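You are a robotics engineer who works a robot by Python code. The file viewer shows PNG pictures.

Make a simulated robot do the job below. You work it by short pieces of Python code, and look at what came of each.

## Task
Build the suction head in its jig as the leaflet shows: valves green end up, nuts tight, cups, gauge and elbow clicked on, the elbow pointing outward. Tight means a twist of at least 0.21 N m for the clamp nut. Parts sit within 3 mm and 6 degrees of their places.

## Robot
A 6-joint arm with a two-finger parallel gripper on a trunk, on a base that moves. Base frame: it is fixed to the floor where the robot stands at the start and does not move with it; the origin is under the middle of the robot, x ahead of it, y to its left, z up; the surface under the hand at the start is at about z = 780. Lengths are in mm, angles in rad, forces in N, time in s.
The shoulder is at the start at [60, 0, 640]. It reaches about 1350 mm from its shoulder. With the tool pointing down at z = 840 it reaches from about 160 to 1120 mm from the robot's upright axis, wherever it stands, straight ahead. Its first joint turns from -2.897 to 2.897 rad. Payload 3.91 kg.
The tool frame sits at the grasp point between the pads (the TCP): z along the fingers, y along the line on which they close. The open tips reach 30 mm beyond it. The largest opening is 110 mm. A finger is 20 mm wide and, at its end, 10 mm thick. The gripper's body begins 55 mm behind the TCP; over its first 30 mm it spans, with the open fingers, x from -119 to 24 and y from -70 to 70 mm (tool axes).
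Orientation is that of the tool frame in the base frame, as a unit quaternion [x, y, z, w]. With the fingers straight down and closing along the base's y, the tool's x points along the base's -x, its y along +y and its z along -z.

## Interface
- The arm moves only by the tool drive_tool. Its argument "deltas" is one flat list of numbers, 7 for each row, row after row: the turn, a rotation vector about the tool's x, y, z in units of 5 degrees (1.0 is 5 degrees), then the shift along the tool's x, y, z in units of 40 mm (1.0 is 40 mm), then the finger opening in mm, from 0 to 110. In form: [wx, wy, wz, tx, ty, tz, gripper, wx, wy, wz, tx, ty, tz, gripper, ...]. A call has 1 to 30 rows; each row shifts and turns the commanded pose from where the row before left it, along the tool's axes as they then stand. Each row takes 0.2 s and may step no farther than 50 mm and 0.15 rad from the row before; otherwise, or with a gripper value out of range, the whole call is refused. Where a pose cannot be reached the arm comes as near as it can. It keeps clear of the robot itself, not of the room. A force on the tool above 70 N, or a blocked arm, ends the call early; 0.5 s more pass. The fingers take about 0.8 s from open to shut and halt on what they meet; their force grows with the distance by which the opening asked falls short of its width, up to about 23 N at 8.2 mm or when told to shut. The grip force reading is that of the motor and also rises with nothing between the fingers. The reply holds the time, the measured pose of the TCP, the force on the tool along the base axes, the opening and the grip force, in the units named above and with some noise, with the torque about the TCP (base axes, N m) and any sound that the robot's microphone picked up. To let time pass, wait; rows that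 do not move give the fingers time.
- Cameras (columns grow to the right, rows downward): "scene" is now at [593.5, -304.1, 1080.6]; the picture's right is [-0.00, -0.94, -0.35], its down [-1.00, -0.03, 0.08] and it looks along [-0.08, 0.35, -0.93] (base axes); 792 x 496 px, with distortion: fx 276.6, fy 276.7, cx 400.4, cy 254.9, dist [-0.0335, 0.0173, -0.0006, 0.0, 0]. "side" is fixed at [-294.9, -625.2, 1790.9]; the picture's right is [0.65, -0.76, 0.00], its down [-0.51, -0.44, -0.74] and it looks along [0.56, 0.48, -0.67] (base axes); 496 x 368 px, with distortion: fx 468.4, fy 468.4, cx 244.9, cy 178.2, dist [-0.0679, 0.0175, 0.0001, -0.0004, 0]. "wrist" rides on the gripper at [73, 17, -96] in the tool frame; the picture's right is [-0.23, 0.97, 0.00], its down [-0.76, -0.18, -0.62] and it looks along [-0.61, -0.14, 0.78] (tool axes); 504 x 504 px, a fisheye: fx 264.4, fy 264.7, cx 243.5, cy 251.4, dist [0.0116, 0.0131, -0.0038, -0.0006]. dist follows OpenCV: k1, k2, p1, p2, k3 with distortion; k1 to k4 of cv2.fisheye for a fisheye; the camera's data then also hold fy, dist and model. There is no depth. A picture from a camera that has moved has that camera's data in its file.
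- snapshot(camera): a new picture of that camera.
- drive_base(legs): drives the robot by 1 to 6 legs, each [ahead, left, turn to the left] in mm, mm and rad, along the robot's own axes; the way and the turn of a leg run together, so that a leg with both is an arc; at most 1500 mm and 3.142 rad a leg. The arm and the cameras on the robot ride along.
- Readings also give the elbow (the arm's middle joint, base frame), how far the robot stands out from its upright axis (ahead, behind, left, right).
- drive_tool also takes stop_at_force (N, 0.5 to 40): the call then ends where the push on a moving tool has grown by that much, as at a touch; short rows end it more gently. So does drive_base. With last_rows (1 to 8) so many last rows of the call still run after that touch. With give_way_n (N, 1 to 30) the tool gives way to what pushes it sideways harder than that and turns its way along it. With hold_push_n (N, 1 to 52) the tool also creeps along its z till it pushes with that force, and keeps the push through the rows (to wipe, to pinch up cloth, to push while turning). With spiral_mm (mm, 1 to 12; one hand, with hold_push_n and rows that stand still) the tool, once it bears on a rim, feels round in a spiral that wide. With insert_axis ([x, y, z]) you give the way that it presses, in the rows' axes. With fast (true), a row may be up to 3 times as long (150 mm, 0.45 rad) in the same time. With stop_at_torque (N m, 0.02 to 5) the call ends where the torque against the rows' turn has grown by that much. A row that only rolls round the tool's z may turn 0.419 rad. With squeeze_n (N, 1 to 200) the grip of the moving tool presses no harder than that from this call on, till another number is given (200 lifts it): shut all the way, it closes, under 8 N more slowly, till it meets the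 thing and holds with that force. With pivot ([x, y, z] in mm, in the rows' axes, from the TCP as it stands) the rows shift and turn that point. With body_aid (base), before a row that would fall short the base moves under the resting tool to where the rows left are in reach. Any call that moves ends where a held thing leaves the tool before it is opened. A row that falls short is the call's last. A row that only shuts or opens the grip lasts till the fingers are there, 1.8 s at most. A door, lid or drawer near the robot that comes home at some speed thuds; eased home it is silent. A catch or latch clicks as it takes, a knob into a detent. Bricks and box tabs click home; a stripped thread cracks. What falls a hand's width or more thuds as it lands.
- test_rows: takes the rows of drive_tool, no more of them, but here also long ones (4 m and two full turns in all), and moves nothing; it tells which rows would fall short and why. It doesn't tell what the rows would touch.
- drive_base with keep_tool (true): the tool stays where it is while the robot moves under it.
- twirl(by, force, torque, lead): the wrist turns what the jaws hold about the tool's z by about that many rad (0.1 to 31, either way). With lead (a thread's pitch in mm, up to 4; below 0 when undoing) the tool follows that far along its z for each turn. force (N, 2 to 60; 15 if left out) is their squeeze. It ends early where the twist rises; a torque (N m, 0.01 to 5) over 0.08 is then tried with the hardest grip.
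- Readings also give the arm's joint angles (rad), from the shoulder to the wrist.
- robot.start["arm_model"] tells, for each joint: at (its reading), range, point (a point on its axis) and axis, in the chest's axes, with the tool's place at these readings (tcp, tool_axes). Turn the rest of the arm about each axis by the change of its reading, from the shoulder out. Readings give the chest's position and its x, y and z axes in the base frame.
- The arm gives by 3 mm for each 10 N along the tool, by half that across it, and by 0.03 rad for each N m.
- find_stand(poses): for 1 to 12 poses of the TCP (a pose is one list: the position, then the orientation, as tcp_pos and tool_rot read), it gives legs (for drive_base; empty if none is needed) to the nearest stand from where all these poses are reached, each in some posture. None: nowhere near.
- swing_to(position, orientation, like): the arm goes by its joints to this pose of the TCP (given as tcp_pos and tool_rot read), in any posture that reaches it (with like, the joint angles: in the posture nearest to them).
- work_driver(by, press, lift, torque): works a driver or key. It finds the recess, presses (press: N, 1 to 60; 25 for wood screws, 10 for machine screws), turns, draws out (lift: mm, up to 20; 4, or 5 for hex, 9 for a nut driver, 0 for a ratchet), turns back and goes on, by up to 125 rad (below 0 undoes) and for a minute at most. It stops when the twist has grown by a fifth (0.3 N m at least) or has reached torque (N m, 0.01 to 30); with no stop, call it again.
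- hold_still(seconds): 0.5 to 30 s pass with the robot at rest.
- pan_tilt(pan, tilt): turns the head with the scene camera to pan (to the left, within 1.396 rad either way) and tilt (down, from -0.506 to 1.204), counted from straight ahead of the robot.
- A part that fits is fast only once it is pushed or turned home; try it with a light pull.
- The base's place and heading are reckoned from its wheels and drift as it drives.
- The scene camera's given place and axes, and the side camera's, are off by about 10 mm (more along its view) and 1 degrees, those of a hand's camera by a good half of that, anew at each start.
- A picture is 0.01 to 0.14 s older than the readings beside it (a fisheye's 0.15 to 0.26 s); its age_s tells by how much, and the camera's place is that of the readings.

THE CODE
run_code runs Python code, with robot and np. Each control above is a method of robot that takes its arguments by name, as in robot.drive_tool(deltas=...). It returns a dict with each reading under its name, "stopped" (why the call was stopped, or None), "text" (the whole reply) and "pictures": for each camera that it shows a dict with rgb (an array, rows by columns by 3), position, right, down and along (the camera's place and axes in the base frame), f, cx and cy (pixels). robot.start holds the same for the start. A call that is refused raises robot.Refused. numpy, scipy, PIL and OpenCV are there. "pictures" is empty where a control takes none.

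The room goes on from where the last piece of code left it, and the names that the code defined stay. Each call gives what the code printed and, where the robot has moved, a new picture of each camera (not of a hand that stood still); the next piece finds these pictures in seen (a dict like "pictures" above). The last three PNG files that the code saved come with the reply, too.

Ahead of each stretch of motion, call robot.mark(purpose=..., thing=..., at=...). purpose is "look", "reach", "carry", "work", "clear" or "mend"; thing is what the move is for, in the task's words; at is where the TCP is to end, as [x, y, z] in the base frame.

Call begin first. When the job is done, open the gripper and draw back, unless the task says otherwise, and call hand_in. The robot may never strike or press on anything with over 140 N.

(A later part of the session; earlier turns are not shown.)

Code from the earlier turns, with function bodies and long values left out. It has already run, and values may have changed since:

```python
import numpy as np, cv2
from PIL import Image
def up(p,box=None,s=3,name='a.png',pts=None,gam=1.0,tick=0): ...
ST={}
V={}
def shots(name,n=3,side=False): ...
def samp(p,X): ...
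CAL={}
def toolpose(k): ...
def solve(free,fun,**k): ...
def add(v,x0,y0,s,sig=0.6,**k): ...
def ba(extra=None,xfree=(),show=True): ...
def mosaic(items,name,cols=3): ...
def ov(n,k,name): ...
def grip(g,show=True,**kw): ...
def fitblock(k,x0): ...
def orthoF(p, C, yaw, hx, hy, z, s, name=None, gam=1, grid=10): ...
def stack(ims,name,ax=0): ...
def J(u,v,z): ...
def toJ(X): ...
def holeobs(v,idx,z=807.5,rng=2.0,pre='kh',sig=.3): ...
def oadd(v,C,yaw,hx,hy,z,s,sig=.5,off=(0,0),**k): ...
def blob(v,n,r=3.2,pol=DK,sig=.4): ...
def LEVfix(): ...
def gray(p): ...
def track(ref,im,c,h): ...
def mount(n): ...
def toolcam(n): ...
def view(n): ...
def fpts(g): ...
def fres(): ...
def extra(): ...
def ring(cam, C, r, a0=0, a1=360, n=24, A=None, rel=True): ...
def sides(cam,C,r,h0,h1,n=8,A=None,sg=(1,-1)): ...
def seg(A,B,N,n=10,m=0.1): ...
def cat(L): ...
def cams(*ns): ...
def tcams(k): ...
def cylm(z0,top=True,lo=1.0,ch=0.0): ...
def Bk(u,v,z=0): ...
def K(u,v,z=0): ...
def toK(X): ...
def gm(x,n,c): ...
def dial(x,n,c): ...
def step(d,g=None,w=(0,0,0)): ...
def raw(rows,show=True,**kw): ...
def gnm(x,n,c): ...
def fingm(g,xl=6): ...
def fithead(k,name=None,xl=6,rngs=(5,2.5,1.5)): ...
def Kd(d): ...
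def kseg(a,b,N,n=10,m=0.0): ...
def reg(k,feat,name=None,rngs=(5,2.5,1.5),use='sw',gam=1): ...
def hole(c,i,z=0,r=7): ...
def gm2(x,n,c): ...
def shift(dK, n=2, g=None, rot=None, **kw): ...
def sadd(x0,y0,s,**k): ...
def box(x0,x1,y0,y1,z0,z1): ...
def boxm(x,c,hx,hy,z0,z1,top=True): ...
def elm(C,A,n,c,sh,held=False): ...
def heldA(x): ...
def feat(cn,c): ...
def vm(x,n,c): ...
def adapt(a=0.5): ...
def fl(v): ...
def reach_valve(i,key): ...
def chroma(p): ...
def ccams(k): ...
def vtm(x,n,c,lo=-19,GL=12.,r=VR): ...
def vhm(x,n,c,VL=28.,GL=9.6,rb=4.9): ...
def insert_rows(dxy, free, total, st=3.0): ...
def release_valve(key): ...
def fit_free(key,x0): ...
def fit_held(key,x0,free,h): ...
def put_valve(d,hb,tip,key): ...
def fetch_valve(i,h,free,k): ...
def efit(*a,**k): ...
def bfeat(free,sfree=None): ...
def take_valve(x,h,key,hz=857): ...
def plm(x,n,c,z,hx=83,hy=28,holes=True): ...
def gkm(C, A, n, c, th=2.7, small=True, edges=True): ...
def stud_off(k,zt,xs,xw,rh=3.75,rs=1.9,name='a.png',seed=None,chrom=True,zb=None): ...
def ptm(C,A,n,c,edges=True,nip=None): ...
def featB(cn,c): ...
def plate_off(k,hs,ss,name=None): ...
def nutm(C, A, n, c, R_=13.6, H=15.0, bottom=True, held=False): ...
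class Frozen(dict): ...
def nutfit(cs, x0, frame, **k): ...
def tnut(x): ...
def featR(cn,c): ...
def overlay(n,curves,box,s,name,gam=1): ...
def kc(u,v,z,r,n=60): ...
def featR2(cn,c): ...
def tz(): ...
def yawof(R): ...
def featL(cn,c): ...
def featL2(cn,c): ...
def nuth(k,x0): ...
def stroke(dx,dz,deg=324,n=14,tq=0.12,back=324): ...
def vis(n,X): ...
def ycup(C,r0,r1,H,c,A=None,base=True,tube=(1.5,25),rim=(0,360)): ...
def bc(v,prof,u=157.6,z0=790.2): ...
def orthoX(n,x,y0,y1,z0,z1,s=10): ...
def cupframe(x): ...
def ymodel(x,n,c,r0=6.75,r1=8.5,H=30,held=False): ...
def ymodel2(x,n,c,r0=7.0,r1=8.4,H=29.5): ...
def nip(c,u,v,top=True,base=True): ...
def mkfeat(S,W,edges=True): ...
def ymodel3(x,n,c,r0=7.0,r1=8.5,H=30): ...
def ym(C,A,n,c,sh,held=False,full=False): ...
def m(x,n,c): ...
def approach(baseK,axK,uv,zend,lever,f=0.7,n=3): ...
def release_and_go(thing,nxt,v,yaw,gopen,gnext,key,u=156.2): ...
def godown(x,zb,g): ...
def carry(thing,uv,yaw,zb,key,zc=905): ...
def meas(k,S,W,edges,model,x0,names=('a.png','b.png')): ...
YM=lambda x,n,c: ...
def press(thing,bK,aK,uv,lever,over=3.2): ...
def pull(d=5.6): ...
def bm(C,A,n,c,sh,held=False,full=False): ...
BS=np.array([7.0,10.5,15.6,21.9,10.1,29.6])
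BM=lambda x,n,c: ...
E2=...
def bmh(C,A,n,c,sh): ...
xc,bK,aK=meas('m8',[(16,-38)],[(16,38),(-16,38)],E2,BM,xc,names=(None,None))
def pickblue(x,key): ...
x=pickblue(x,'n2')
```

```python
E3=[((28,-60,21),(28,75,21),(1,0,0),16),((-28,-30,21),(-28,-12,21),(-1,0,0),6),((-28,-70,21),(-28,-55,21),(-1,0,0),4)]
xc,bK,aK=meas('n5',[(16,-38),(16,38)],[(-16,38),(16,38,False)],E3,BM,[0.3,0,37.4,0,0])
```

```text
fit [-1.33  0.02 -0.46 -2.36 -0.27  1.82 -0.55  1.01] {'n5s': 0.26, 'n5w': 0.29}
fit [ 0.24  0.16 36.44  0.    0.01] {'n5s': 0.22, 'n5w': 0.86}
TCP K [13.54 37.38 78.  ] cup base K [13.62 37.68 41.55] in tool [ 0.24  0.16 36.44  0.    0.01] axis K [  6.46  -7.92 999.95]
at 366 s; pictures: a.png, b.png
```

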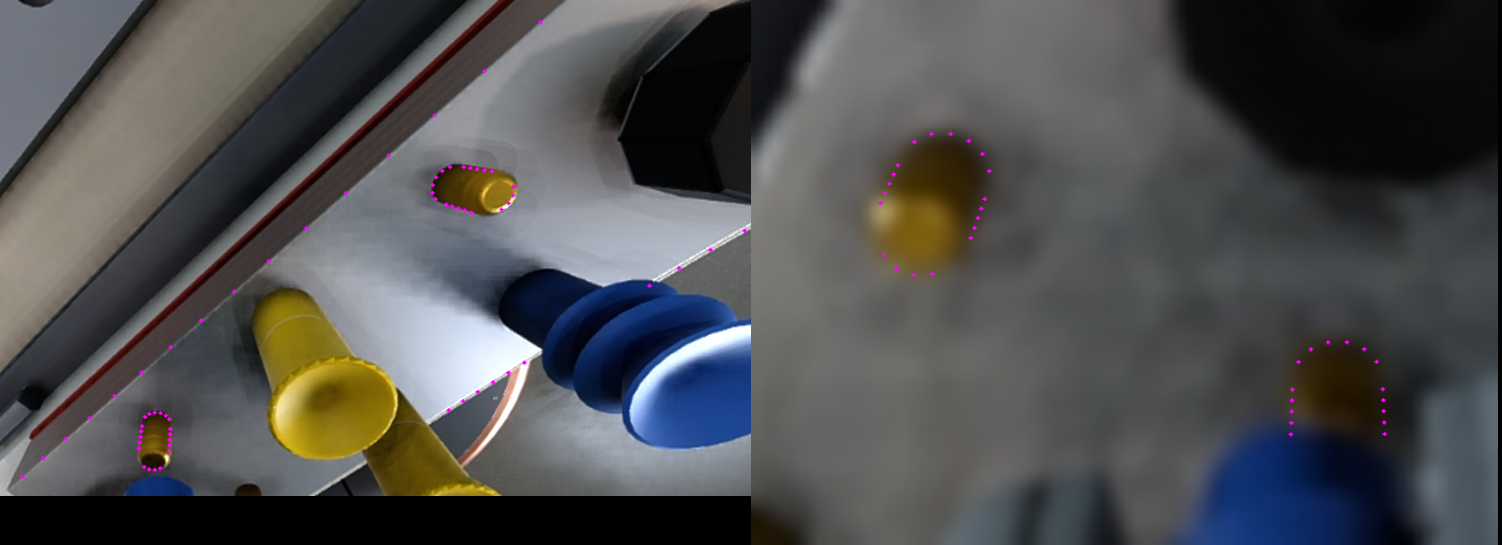

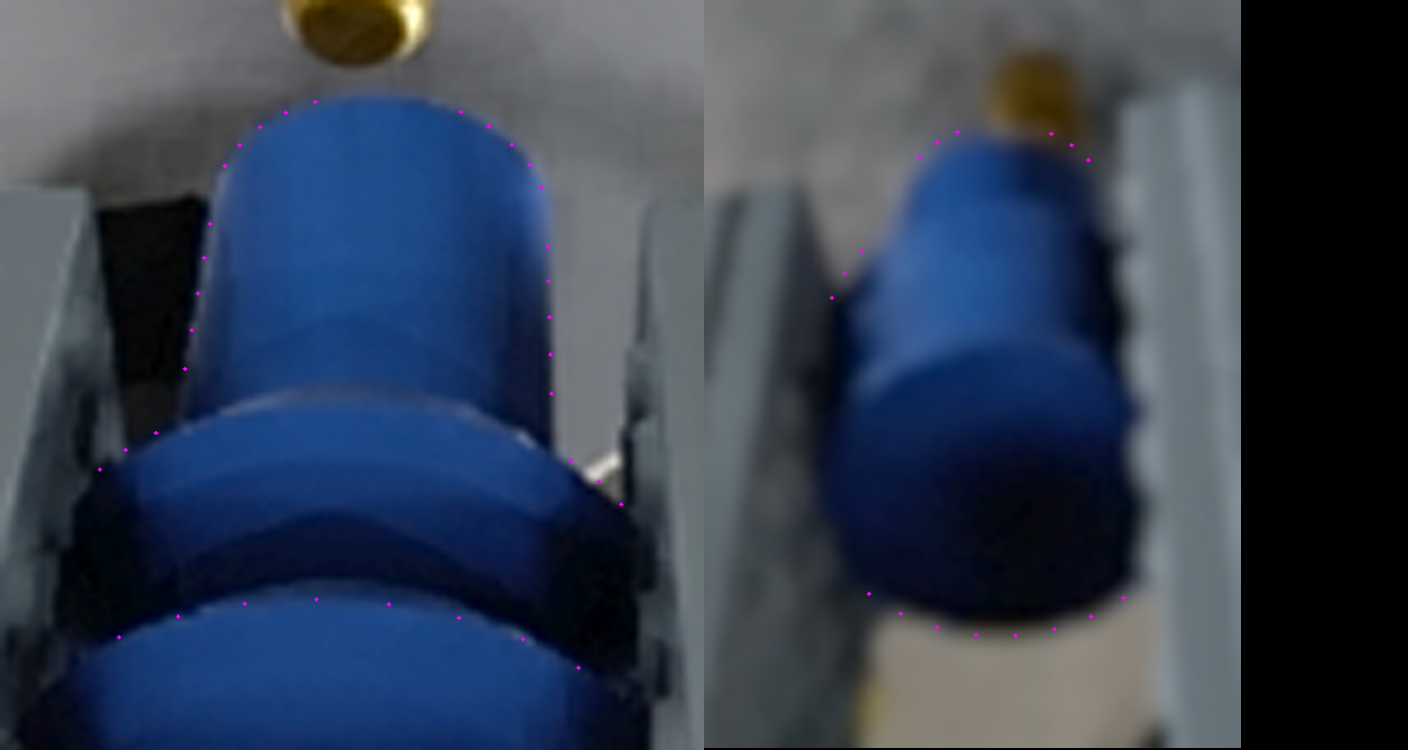

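```python
r=press('second blue cup',bK,aK,(15.8,38.1),xc[2],over=3.0)
shots('n7',3); fithead('n7',xl=6)
xc,bK,aK=meas('n7',[(16,-38)],[(-16,38)],E3[:2],BM,xc,names=('a.png',None))
```

```text
t 368.4 p [334.7, -1.1, 864.8] yaw -35.17 tz [    2.    -1. -1000.] F [-0.1, 0.0, 5.1] T [-0.04, 0.07, 0.01] gap 18.2 23.1 stop None
    joints allow a turn about the tool's z of : [2.269, -3.491]
    heard : snap
moved [  1.51   1.66 -21.2 ]
fit [-0.72 -0.74 -0.35 -0.27 -0.05  1.46 -0.2   0.64] {'n7s': 0.31, 'n7w': 0.23}
fit [ 0.24  0.1  36.49 -0.    0.01] {'n7s': 0.24, 'n7w': 0.65}
TCP K [15.52 38.19 56.9 ] cup base K [15.49 38.4  20.42] in tool [ 0.24  0.1  36.49 -0.    0.01] axis K [  6.7   -8.02 999.95]
at 368 s; pictures: scene, wrist, side, a.png
```

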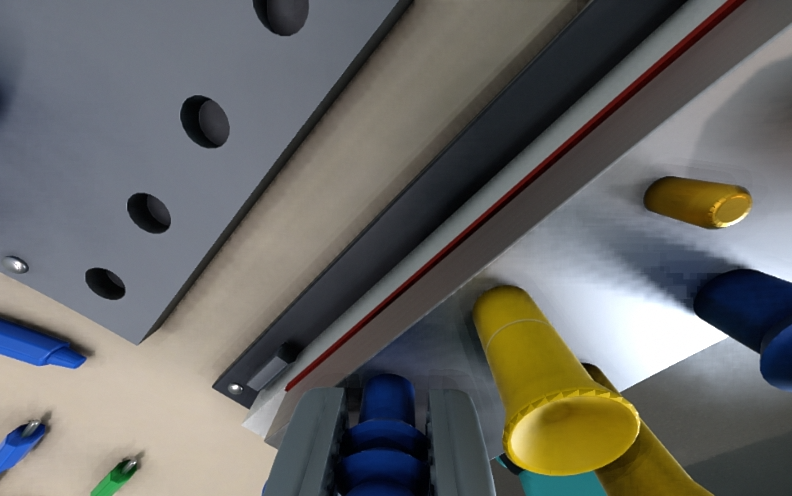

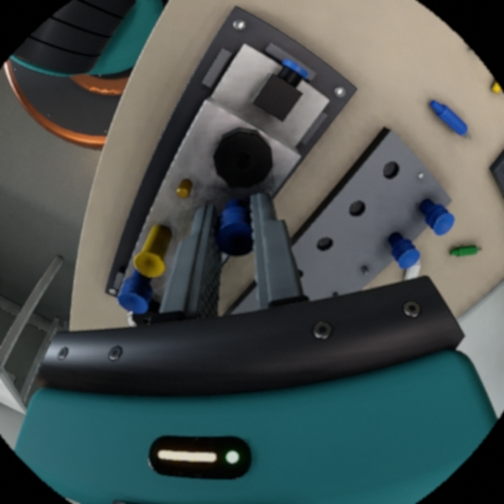

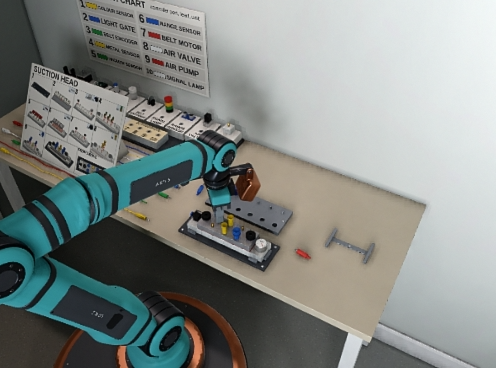

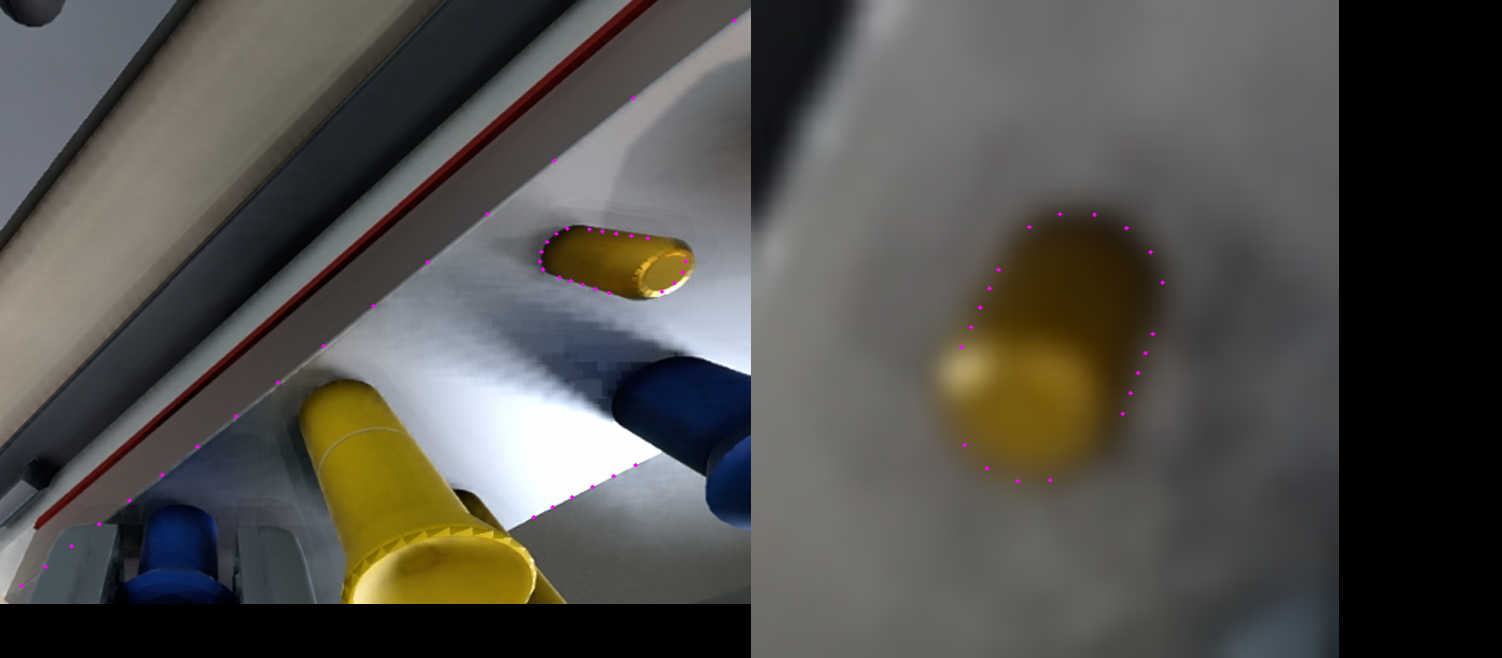

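```python
r=pull(4.0)
shots('n8',3); fithead('n8',xl=6)
xc,bK,aK=meas('n8',[(16,-38)],[(-16,38)],E3[:2],BM,xc,names=(None,None))
mf=r['mean force'][2]
if mf<-1.8 and bK[2]<21.8:
    release_and_go('second blue cup','third blue cup',70.8,50,26,30,'o1',u=156.5)
    x=efit(tcams('o1'),lambda x,n,c:bm(x,V[n]['tR'].T,n,c,BS,full=True),[0,0,ST['p'][2]-792],rngs=(12,7,4,2.5,1.5),prior=[5,5,3],name='a.png',gam=.7)
    print(x,toK(ST['p']+ST['R']@x))
```

```text
t 369.3 p [334.7, -1.1, 864.8] yaw -35.17 tz [    2.    -1. -1000.] F [-1.2, 0.9, 0.0] T [-0.03, 0.03, 0.04] gap 18.2 22.9 stop None
    mean force : [-1.17, 0.03, -0.35]
    joints allow a turn about the tool's z of : [2.269, -3.491]
rose 0.0
fit [-0.66 -0.66 -0.32 -0.1  -0.26  1.65 -0.12  0.46] {'n8s': 0.34, 'n8w': 0.19}
fit [ 0.23  0.08 36.49  0.    0.01] {'n8s': 0.21, 'n8w': 0.51}
TCP K [15.59 38.25 56.93] cup base K [15.56 38.43 20.44] in tool [ 0.23  0.08 36.49  0.    0.01] axis K [  6.9   -7.95 999.94]
at 369 s; pictures: scene, wrist, side
```

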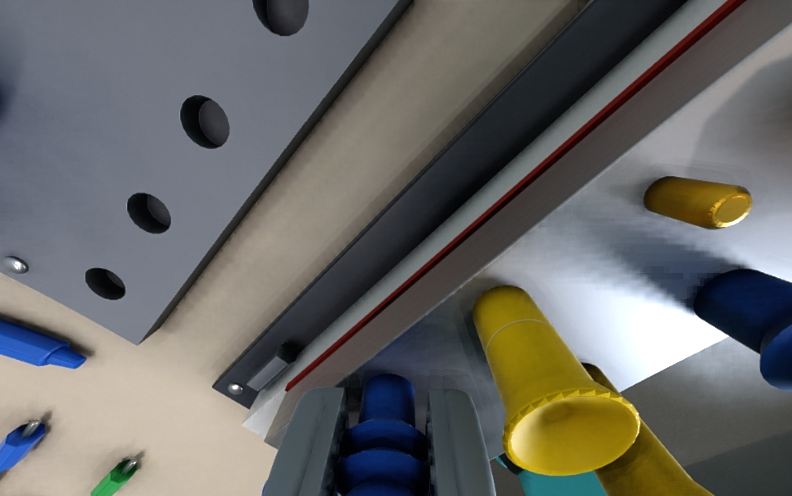

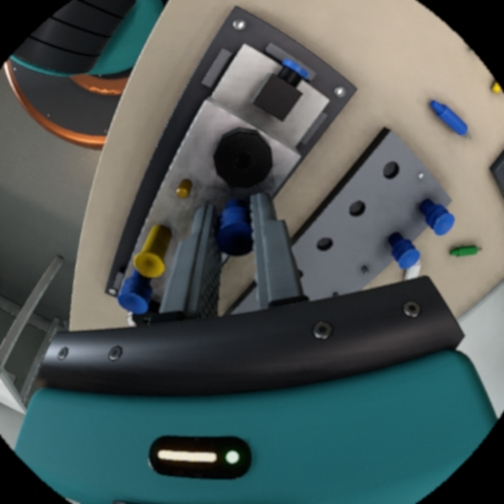

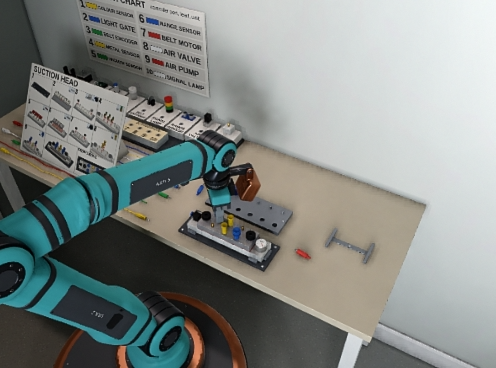

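```python
r=raw([step(ST['R'].T@np.array([0,0,1.5])),step((0,0,0)),step((0,0,0)),step((0,0,0))])
shots('n8',3); fithead('n8',xl=6)
xc,bK,aK=meas('n8',[(16,-38)],[(-16,38)],E3[:2],BM,xc,names=(None,None))
mf=r['mean force'][2]
if mf<-1.8 and bK[2]<21.8:
    release_and_go('second blue cup','third blue cup',70.8,50,26,30,'o1',u=156.5)
    x=efit(tcams('o1'),lambda x,n,c:bm(x,V[n]['tR'].T,n,c,BS,full=True),[0,0,ST['p'][2]-792],rngs=(12,7,4,2.5,1.5),prior=[5,5,3],name='a.png',gam=.7)
    print(x,toK(ST['p']+ST['R']@x))
```

```text
t 370.2 p [334.8, -1.2, 866.4] yaw -35.17 tz [    6.     5. -1000.] F [0.1, 1.4, -3.7] T [0.13, -0.05, -0.02] gap 18.2 22.8 stop None
    mean force : [0.26, 1.56, -4.85]
    joints allow a turn about the tool's z of : [2.269, -3.491]
fit [-0.88 -0.57 -1.27  0.3  -0.43  1.   -0.09 -0.05] {'n8s': 0.34, 'n8w': 0.13}
fit [ 0.14  0.09 36.56  0.    0.01] {'n8s': 0.25, 'n8w': 0.65}
TCP K [15.47 38.27 57.59] cup base K [15.67 38.54 21.03] in tool [ 0.14  0.09 36.56  0.    0.01] axis K [  2.07 -10.24 999.95]
t 371.4 p [334.6, -1.1, 866.4] yaw -35.17 tz [    4.    -1. -1000.] F [-0.3, -0.7, -0.8] T [0.0, 0.03, -0.01] gap 25.4 0.1 stop None
    mean force : [0.19, 0.15, -1.05]
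    joints allow a turn about the tool's z of : [2.269, -3.491]
15
t 374.8 p [467.1, 54.9, 855.6] yaw 50.31 tz [   -1.    -3. -1000.] F [-0.4, -0.7, 0.0] T [0.03, 0.0, -0.01] gap 30.2 0.1 stop None
    joints allow a turn about the tool's z of : [3.665, -2.269]
fit [ 0.65 -0.52 64.69] {'o1s': 0.17, 'o1w': 0.25}
[ 0.65 -0.52 64.69] [156.22  69.97 -16.64]
at 375 s; pictures: scene, wrist, side, a.png
```

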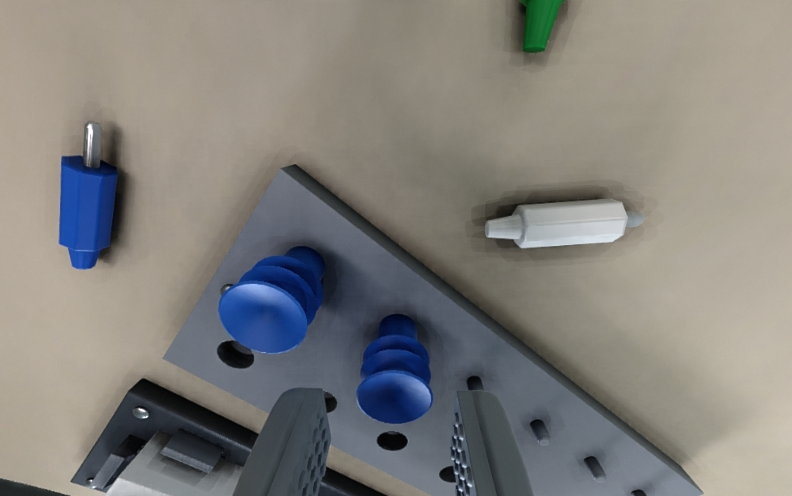

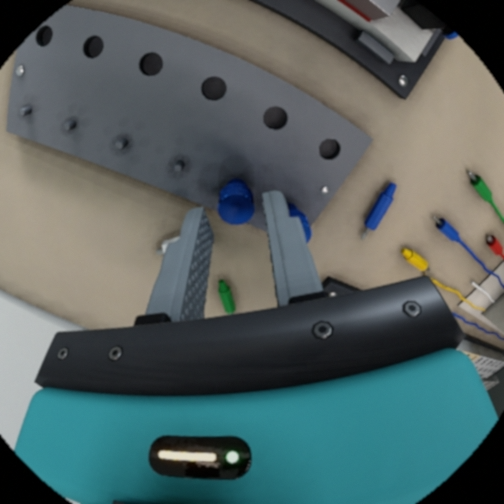

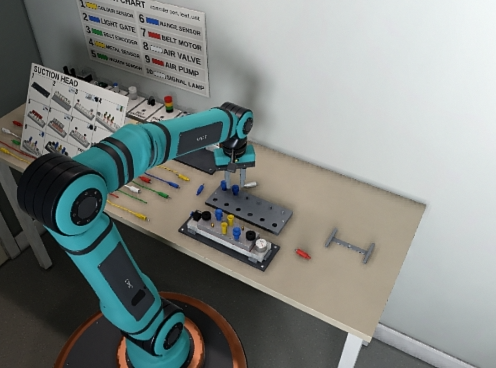

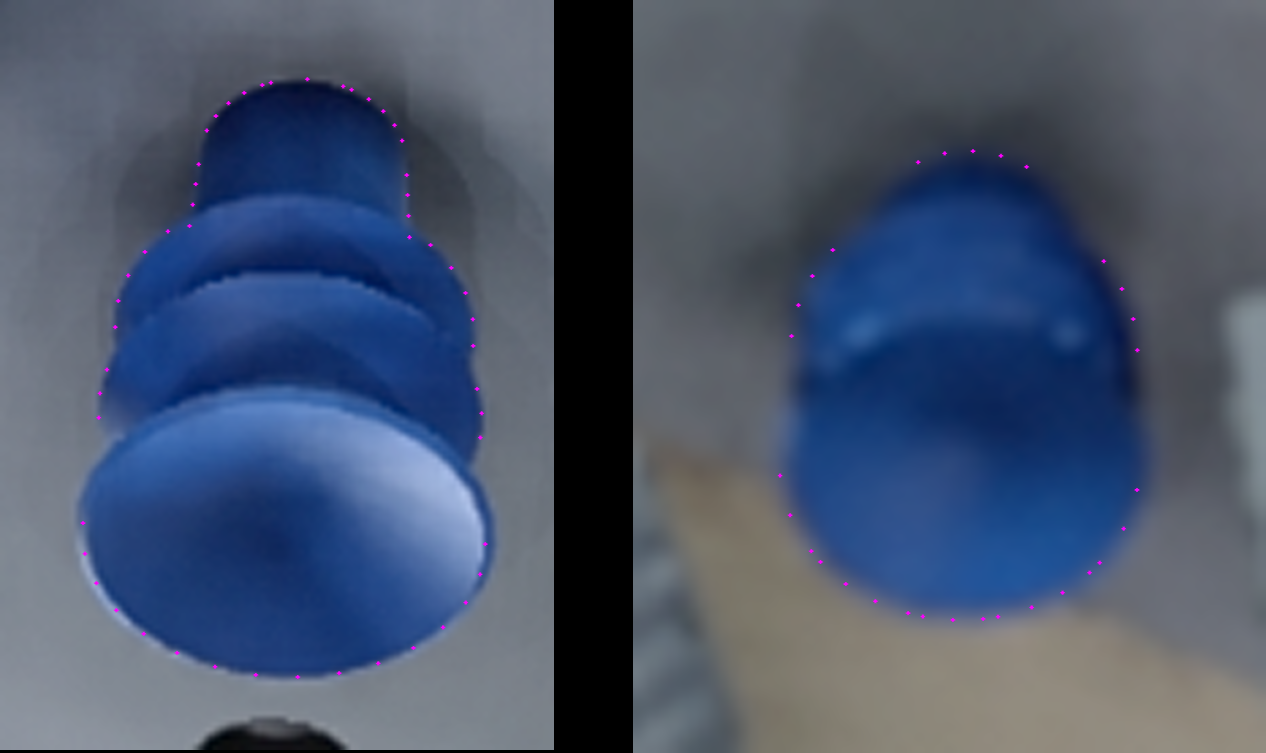

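```python
x=pickblue(x,'o2')
carry('third blue cup',(16.6,-38),45,x[2],'o5',zc=910)
Image.fromarray(V['o5s']['rgb']).resize((1584,992),Image.LANCZOS).save('a.png')
up(V['o5w'],(100,70,380,350),3.5,'b.png',gam=.8)
```

```text
t 376.2 p [468.5, 55.4, 829.0] yaw 50.05 tz [   -1.     2. -1000.] F [0.6, 1.0, 0.1] T [-0.03, -0.01, -0.01] gap 26.4 0.1 stop None
    joints allow a turn about the tool's z of : [3.665, -2.269]
fit [ 1.13 -0.82 37.48] {'o2s': 0.16, 'o2w': 0.79}
[ 1.13 -0.82 37.48]
t 377.0 p [466.4, 54.3, 829.2] yaw 50.05 tz [   -1.     2. -1000.] F [1.1, 0.6, 0.3] T [0.07, 0.03, -0.01] gap 18.2 23.3 stop None
    joints allow a turn about the tool's z of : [3.665, -2.269]
  M-C [-0.61  1.84  0.9 ] [0.22 1.43 0.95]
13
t 380.0 p [348.4, -79.0, 885.1] yaw 45.13 tz [    0.     4. -1000.] F [-0.8, -0.5, 0.2] T [0.03, 0.01, 0.01] gap 18.2 22.7 stop None
    joints allow a turn about the tool's z of : [4.014, -1.92]
at 380 s; pictures: scene, wrist, side, a.png, b.png
```

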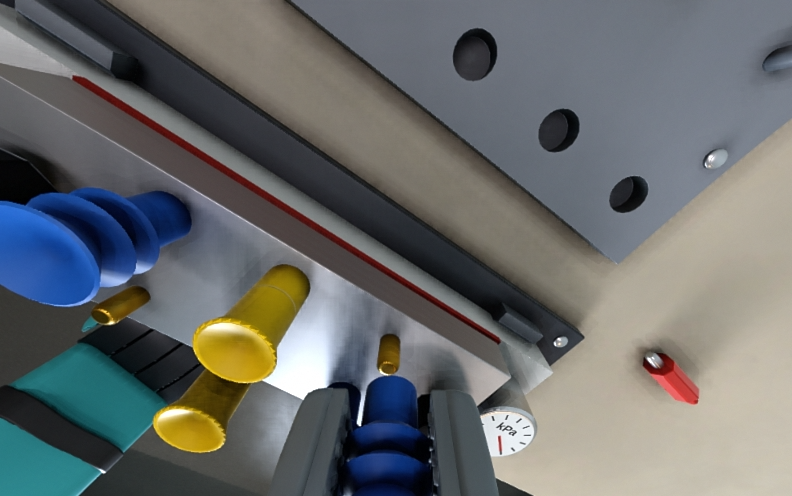

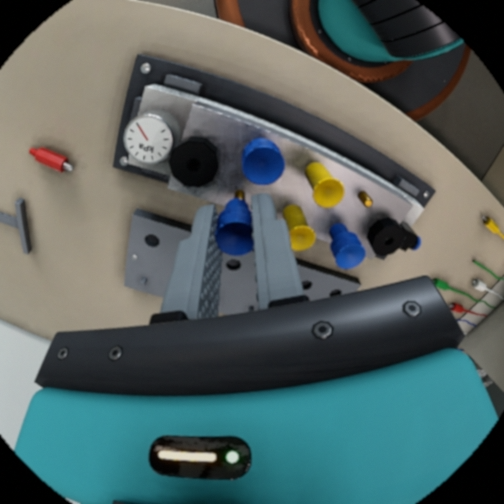

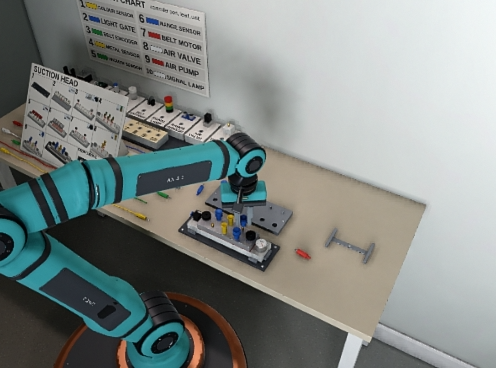

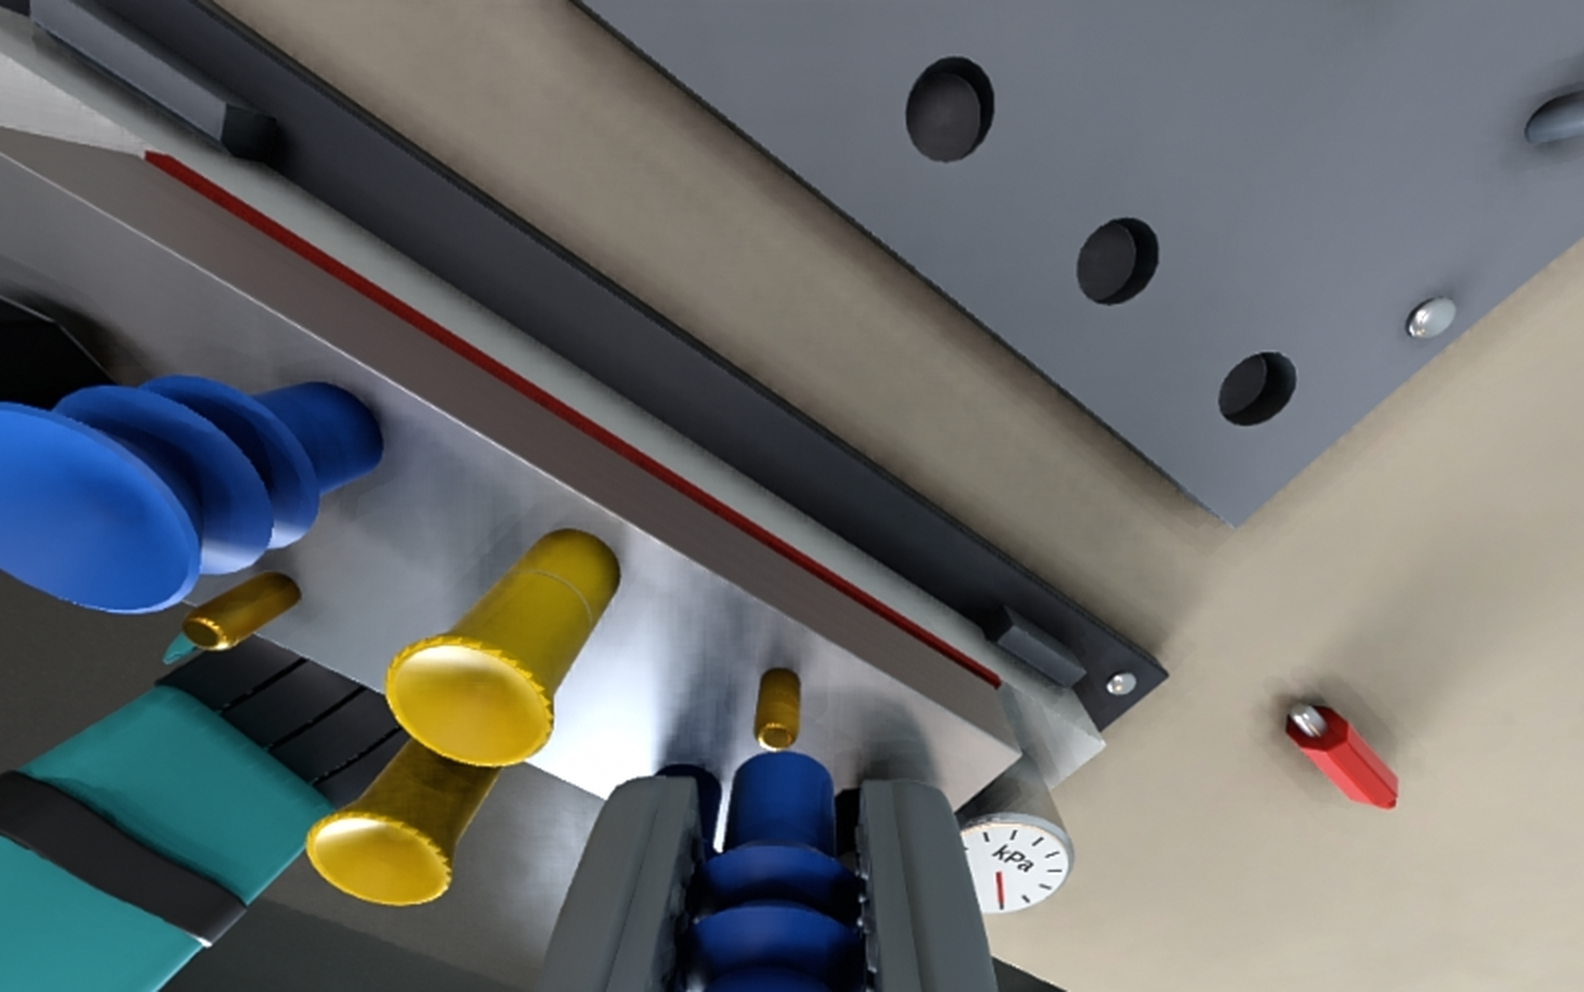

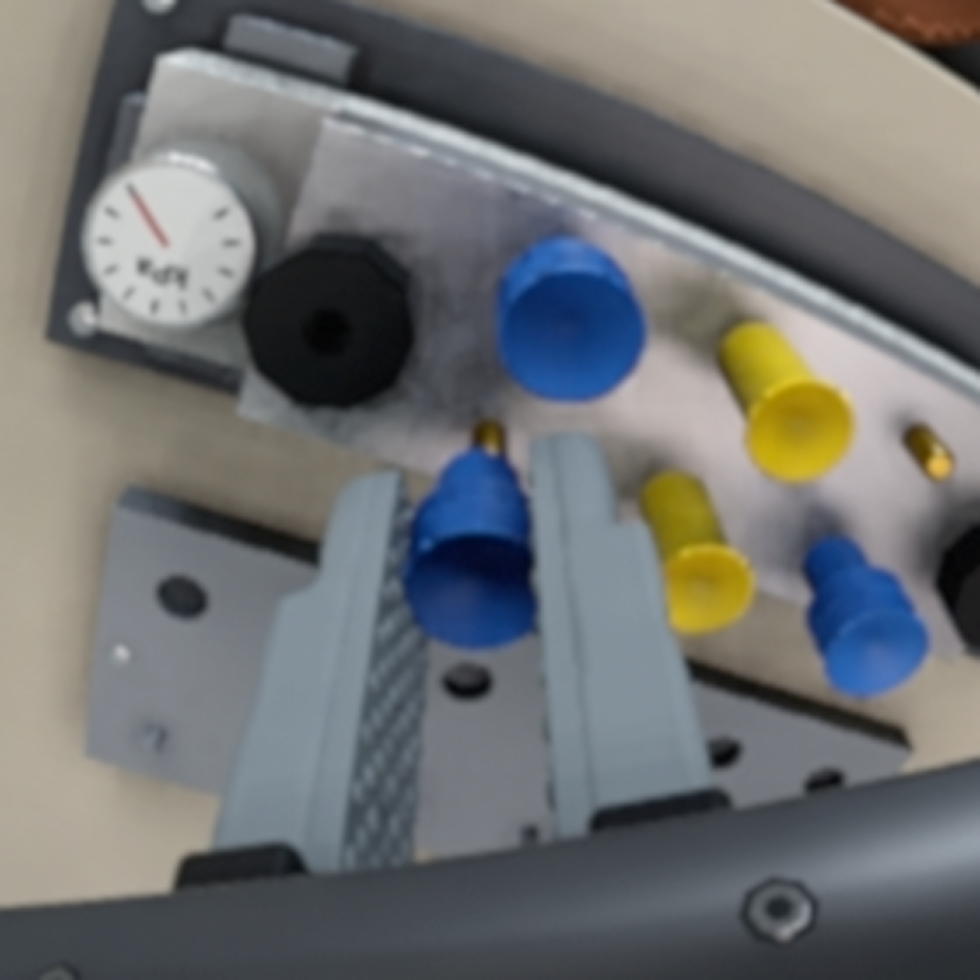

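```python
print(fithead('o5',xl=6,rngs=(8,5,2.5,1.5),name='c.png'))
E4=[((28,-80,21),(28,70,21),(1,0,0),18),((12,-83,21),(27,-83,21),(0,-1,0),4),((-28,8,21),(-28,26,21),(-1,0,0),5),((-28,-20,21),(-28,-12,21),(-1,0,0),4)]
xc,bK,aK=meas('o5',[(16,-38),(-16,38)],[(-16,38),(16,-38,False)],E4,BM,[0.0,0,37.0,0,0])
print(CAL['Po5']*1000)
```

```text
[-3.16 -1.12 -0.04]
fit [-0.21  0.48 -0.56  1.45  0.51  3.15  0.25  1.14] {'o5s': 0.17, 'o5w': 0.22}
fit [ 0.63 -0.14 36.41  0.    0.01] {'o5s': 0.11, 'o5w': 0.43}
TCP K [ 16.2 -39.8  77. ] cup base K [ 15.82 -40.17  40.58] in tool [ 0.63 -0.14 36.41  0.    0.01] axis K [  2.36   5.65 999.98]
[-2.91  0.02]
at 380 s; pictures: c.png, a.png, b.png
```

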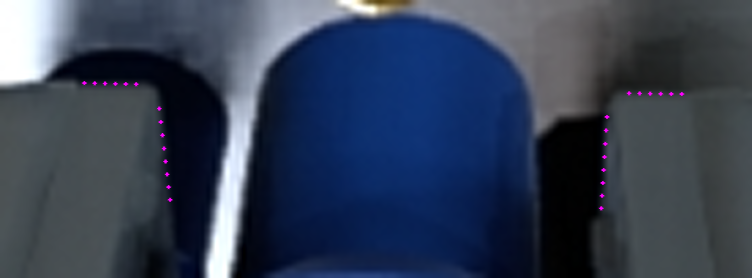

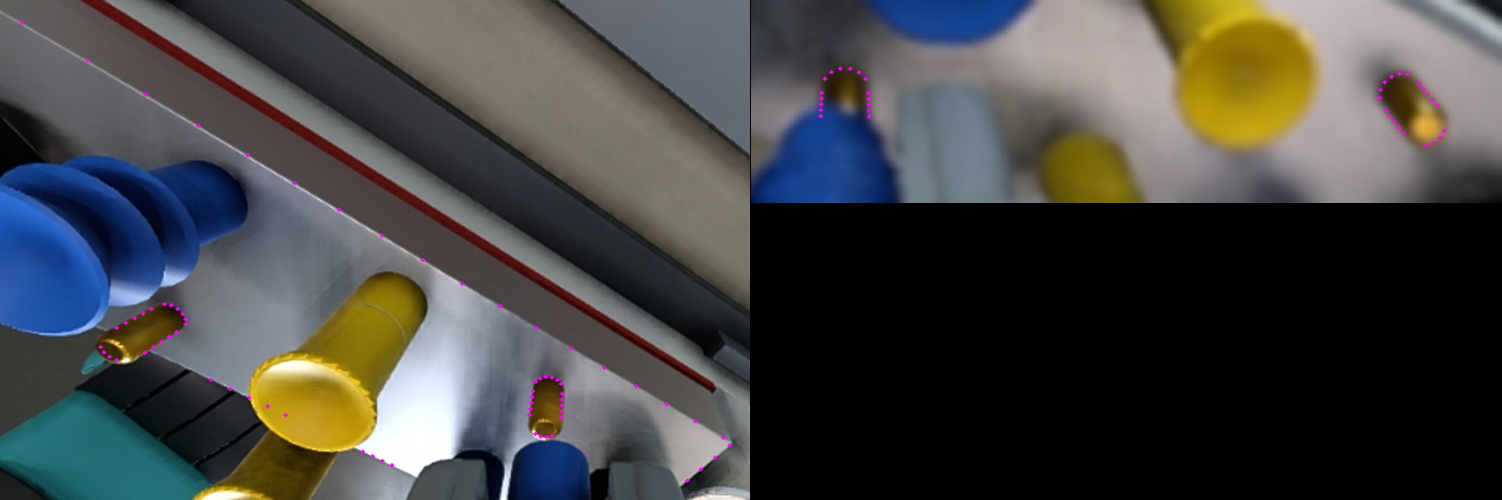

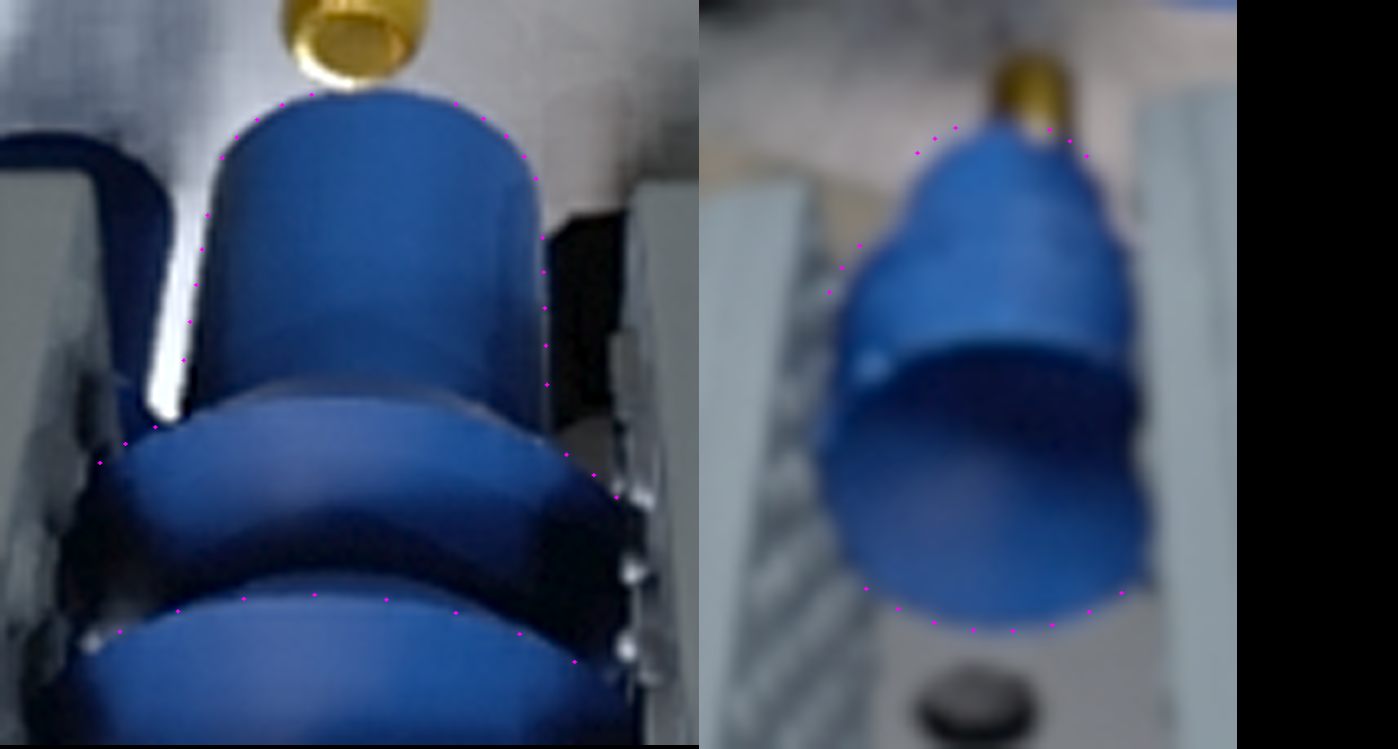

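```python
r=press('third blue cup',bK,aK,(15.8,-38.15),xc[2],over=3.0)
shots('o7',3); fithead('o7',xl=6)
xc,bK,aK=meas('o7',[(-16,38)],[(-16,38)],E4[:1],BM,xc,names=('a.png',None))
```

```text
t 382.4 p [348.3, -75.6, 865.0] yaw 45.18 tz [   -3.     1. -1000.] F [-0.9, 1.7, 7.5] T [-0.06, 0.05, 0.02] gap 18.2 22.6 stop None
    joints allow a turn about the tool's z of : [4.014, -1.92]
    heard : snap
moved [  0.49   3.37 -20.1 ]
fit [ 0.1  -1.24  0.57  2.24 -0.11  2.05  0.51  0.63] {'o7s': 0.56, 'o7w': 0.2}
fit [ 0.45 -0.33 36.23  0.    0.02] {'o7s': 0.14, 'o7w': 0.57}
TCP K [ 16.7  -38.18  58.03] cup base K [ 16.48 -38.71  21.8 ] in tool [ 0.45 -0.33 36.23  0.    0.02] axis K [ 11.57  13.08 999.85]
at 382 s; pictures: scene, wrist, side, a.png
```

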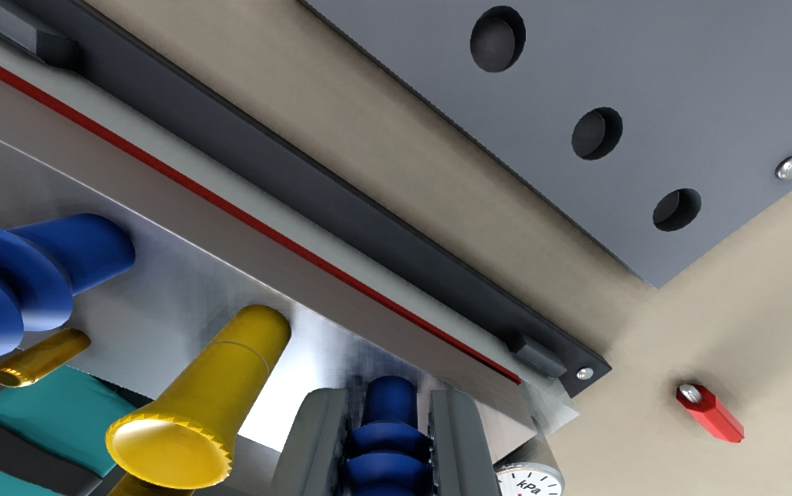

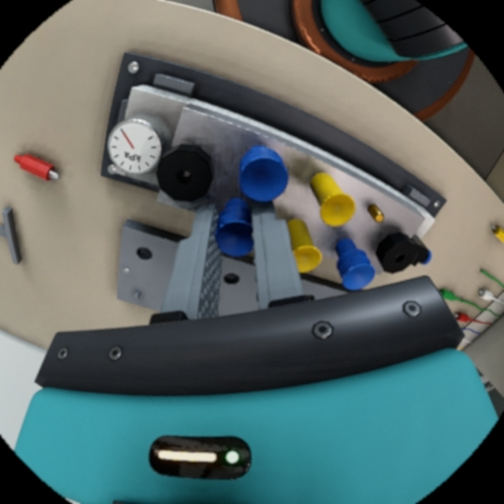

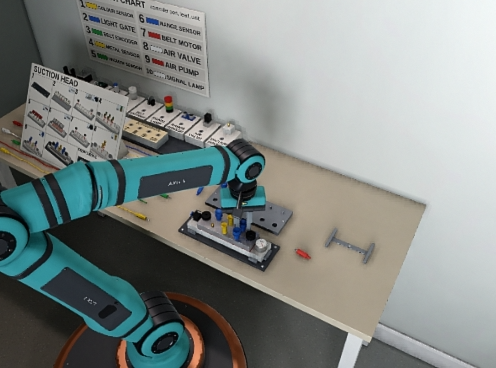

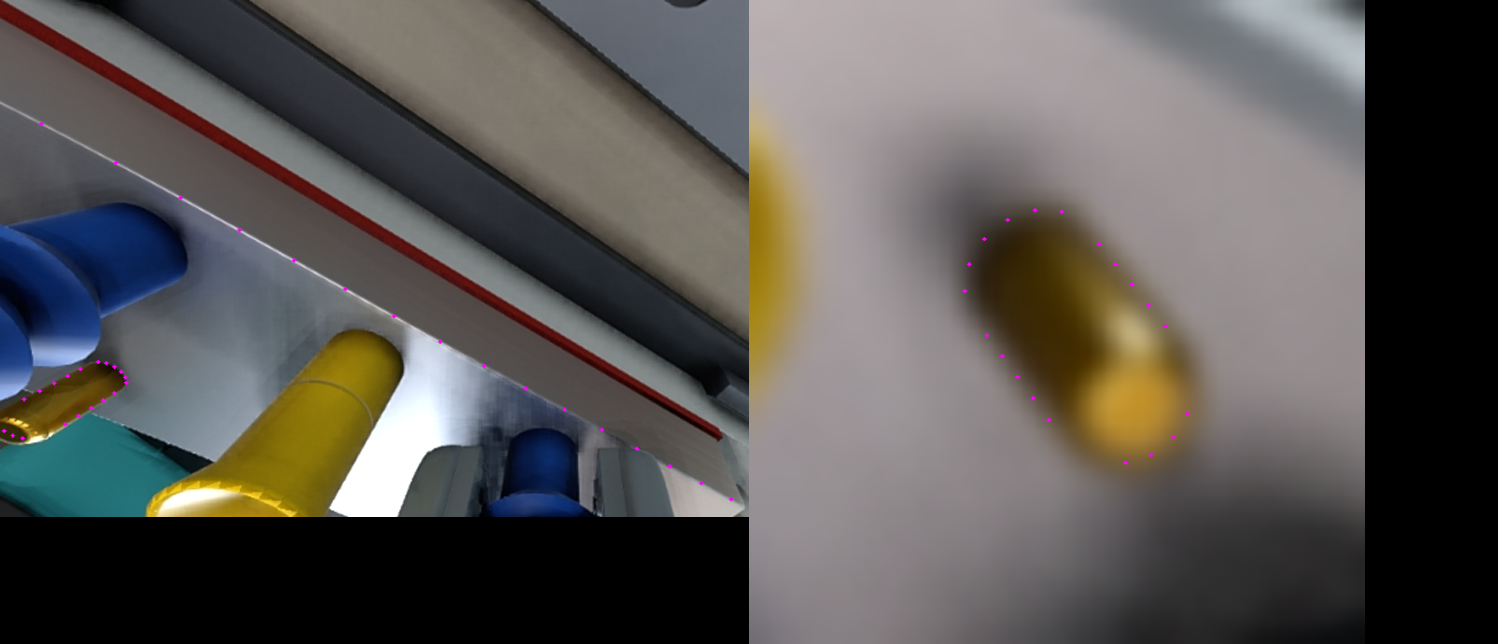

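```python
z7=bK[2]
r=pull(5.0)
shots('o8',3); fithead('o8',xl=6)
xc,bK,aK=meas('o8',[(-16,38)],[(-16,38)],E4[:1],BM,xc,names=(None,None))
mf=r['mean force'][2]
if mf<-1.8 and bK[2]<z7+0.8:
    release_and_go('third blue cup','fourth blue cup',110.3,45,25.5,30,'p1',u=156.5)
    x=efit(tcams('p1'),lambda x,n,c:bm(x,V[n]['tR'].T,n,c,BS,full=True),[0,0,ST['p'][2]-792],rngs=(12,7,4,2.5,1.5),prior=[5,5,3],name='a.png',gam=.7)
    print(x,toK(ST['p']+ST['R']@x))
```

```text
t 383.2 p [348.3, -75.6, 865.0] yaw 45.18 tz [   -4.     0. -1000.] F [-2.3, 0.3, -6.8] T [-0.01, 0.06, -0.01] gap 18.2 22.6 stop None
    mean force : [-2.14, 0.33, -6.28]
    joints allow a turn about the tool's z of : [4.014, -1.92]
rose 0.0
fit [-0.05 -1.23  0.31  2.04 -0.59  1.47 -0.48  0.41] {'o8s': 0.34, 'o8w': 0.21}
fit [ 0.48 -0.18 36.29  0.    0.02] {'o8s': 0.16, 'o8w': 0.41}
TCP K [ 16.55 -38.15  57.77] cup base K [ 16.16 -38.58  21.47] in tool [ 0.48 -0.18 36.29  0.    0.02] axis K [ 12.7   12.57 999.84]
t 384.6 p [348.8, -77.1, 865.3] yaw 45.18 tz [   -4.     0. -1000.] F [-0.1, -0.7, 0.0] T [-0.02, 0.0, -0.02] gap 25.4 0.0 stop None
    mean force : [-1.05, 0.17, -0.52]
    joints allow a turn about the tool's z of : [4.014, -1.92]
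9
t 386.9 p [461.2, 93.6, 859.6] yaw 45.03 tz [    8.     1. -1000.] F [0.6, -0.1, -0.2] T [-0.02, 0.0, -0.02] gap 30.5 0.1 stop None
    joints allow a turn about the tool's z of : [3.491, -2.443]
fit [ 1.53  1.09 68.11] {'p1s': 0.25, 'p1w': 0.39}
[ 1.53  1.09 68.11] [156.06 110.08 -16.07]
at 387 s; pictures: scene, wrist, side, a.png
```

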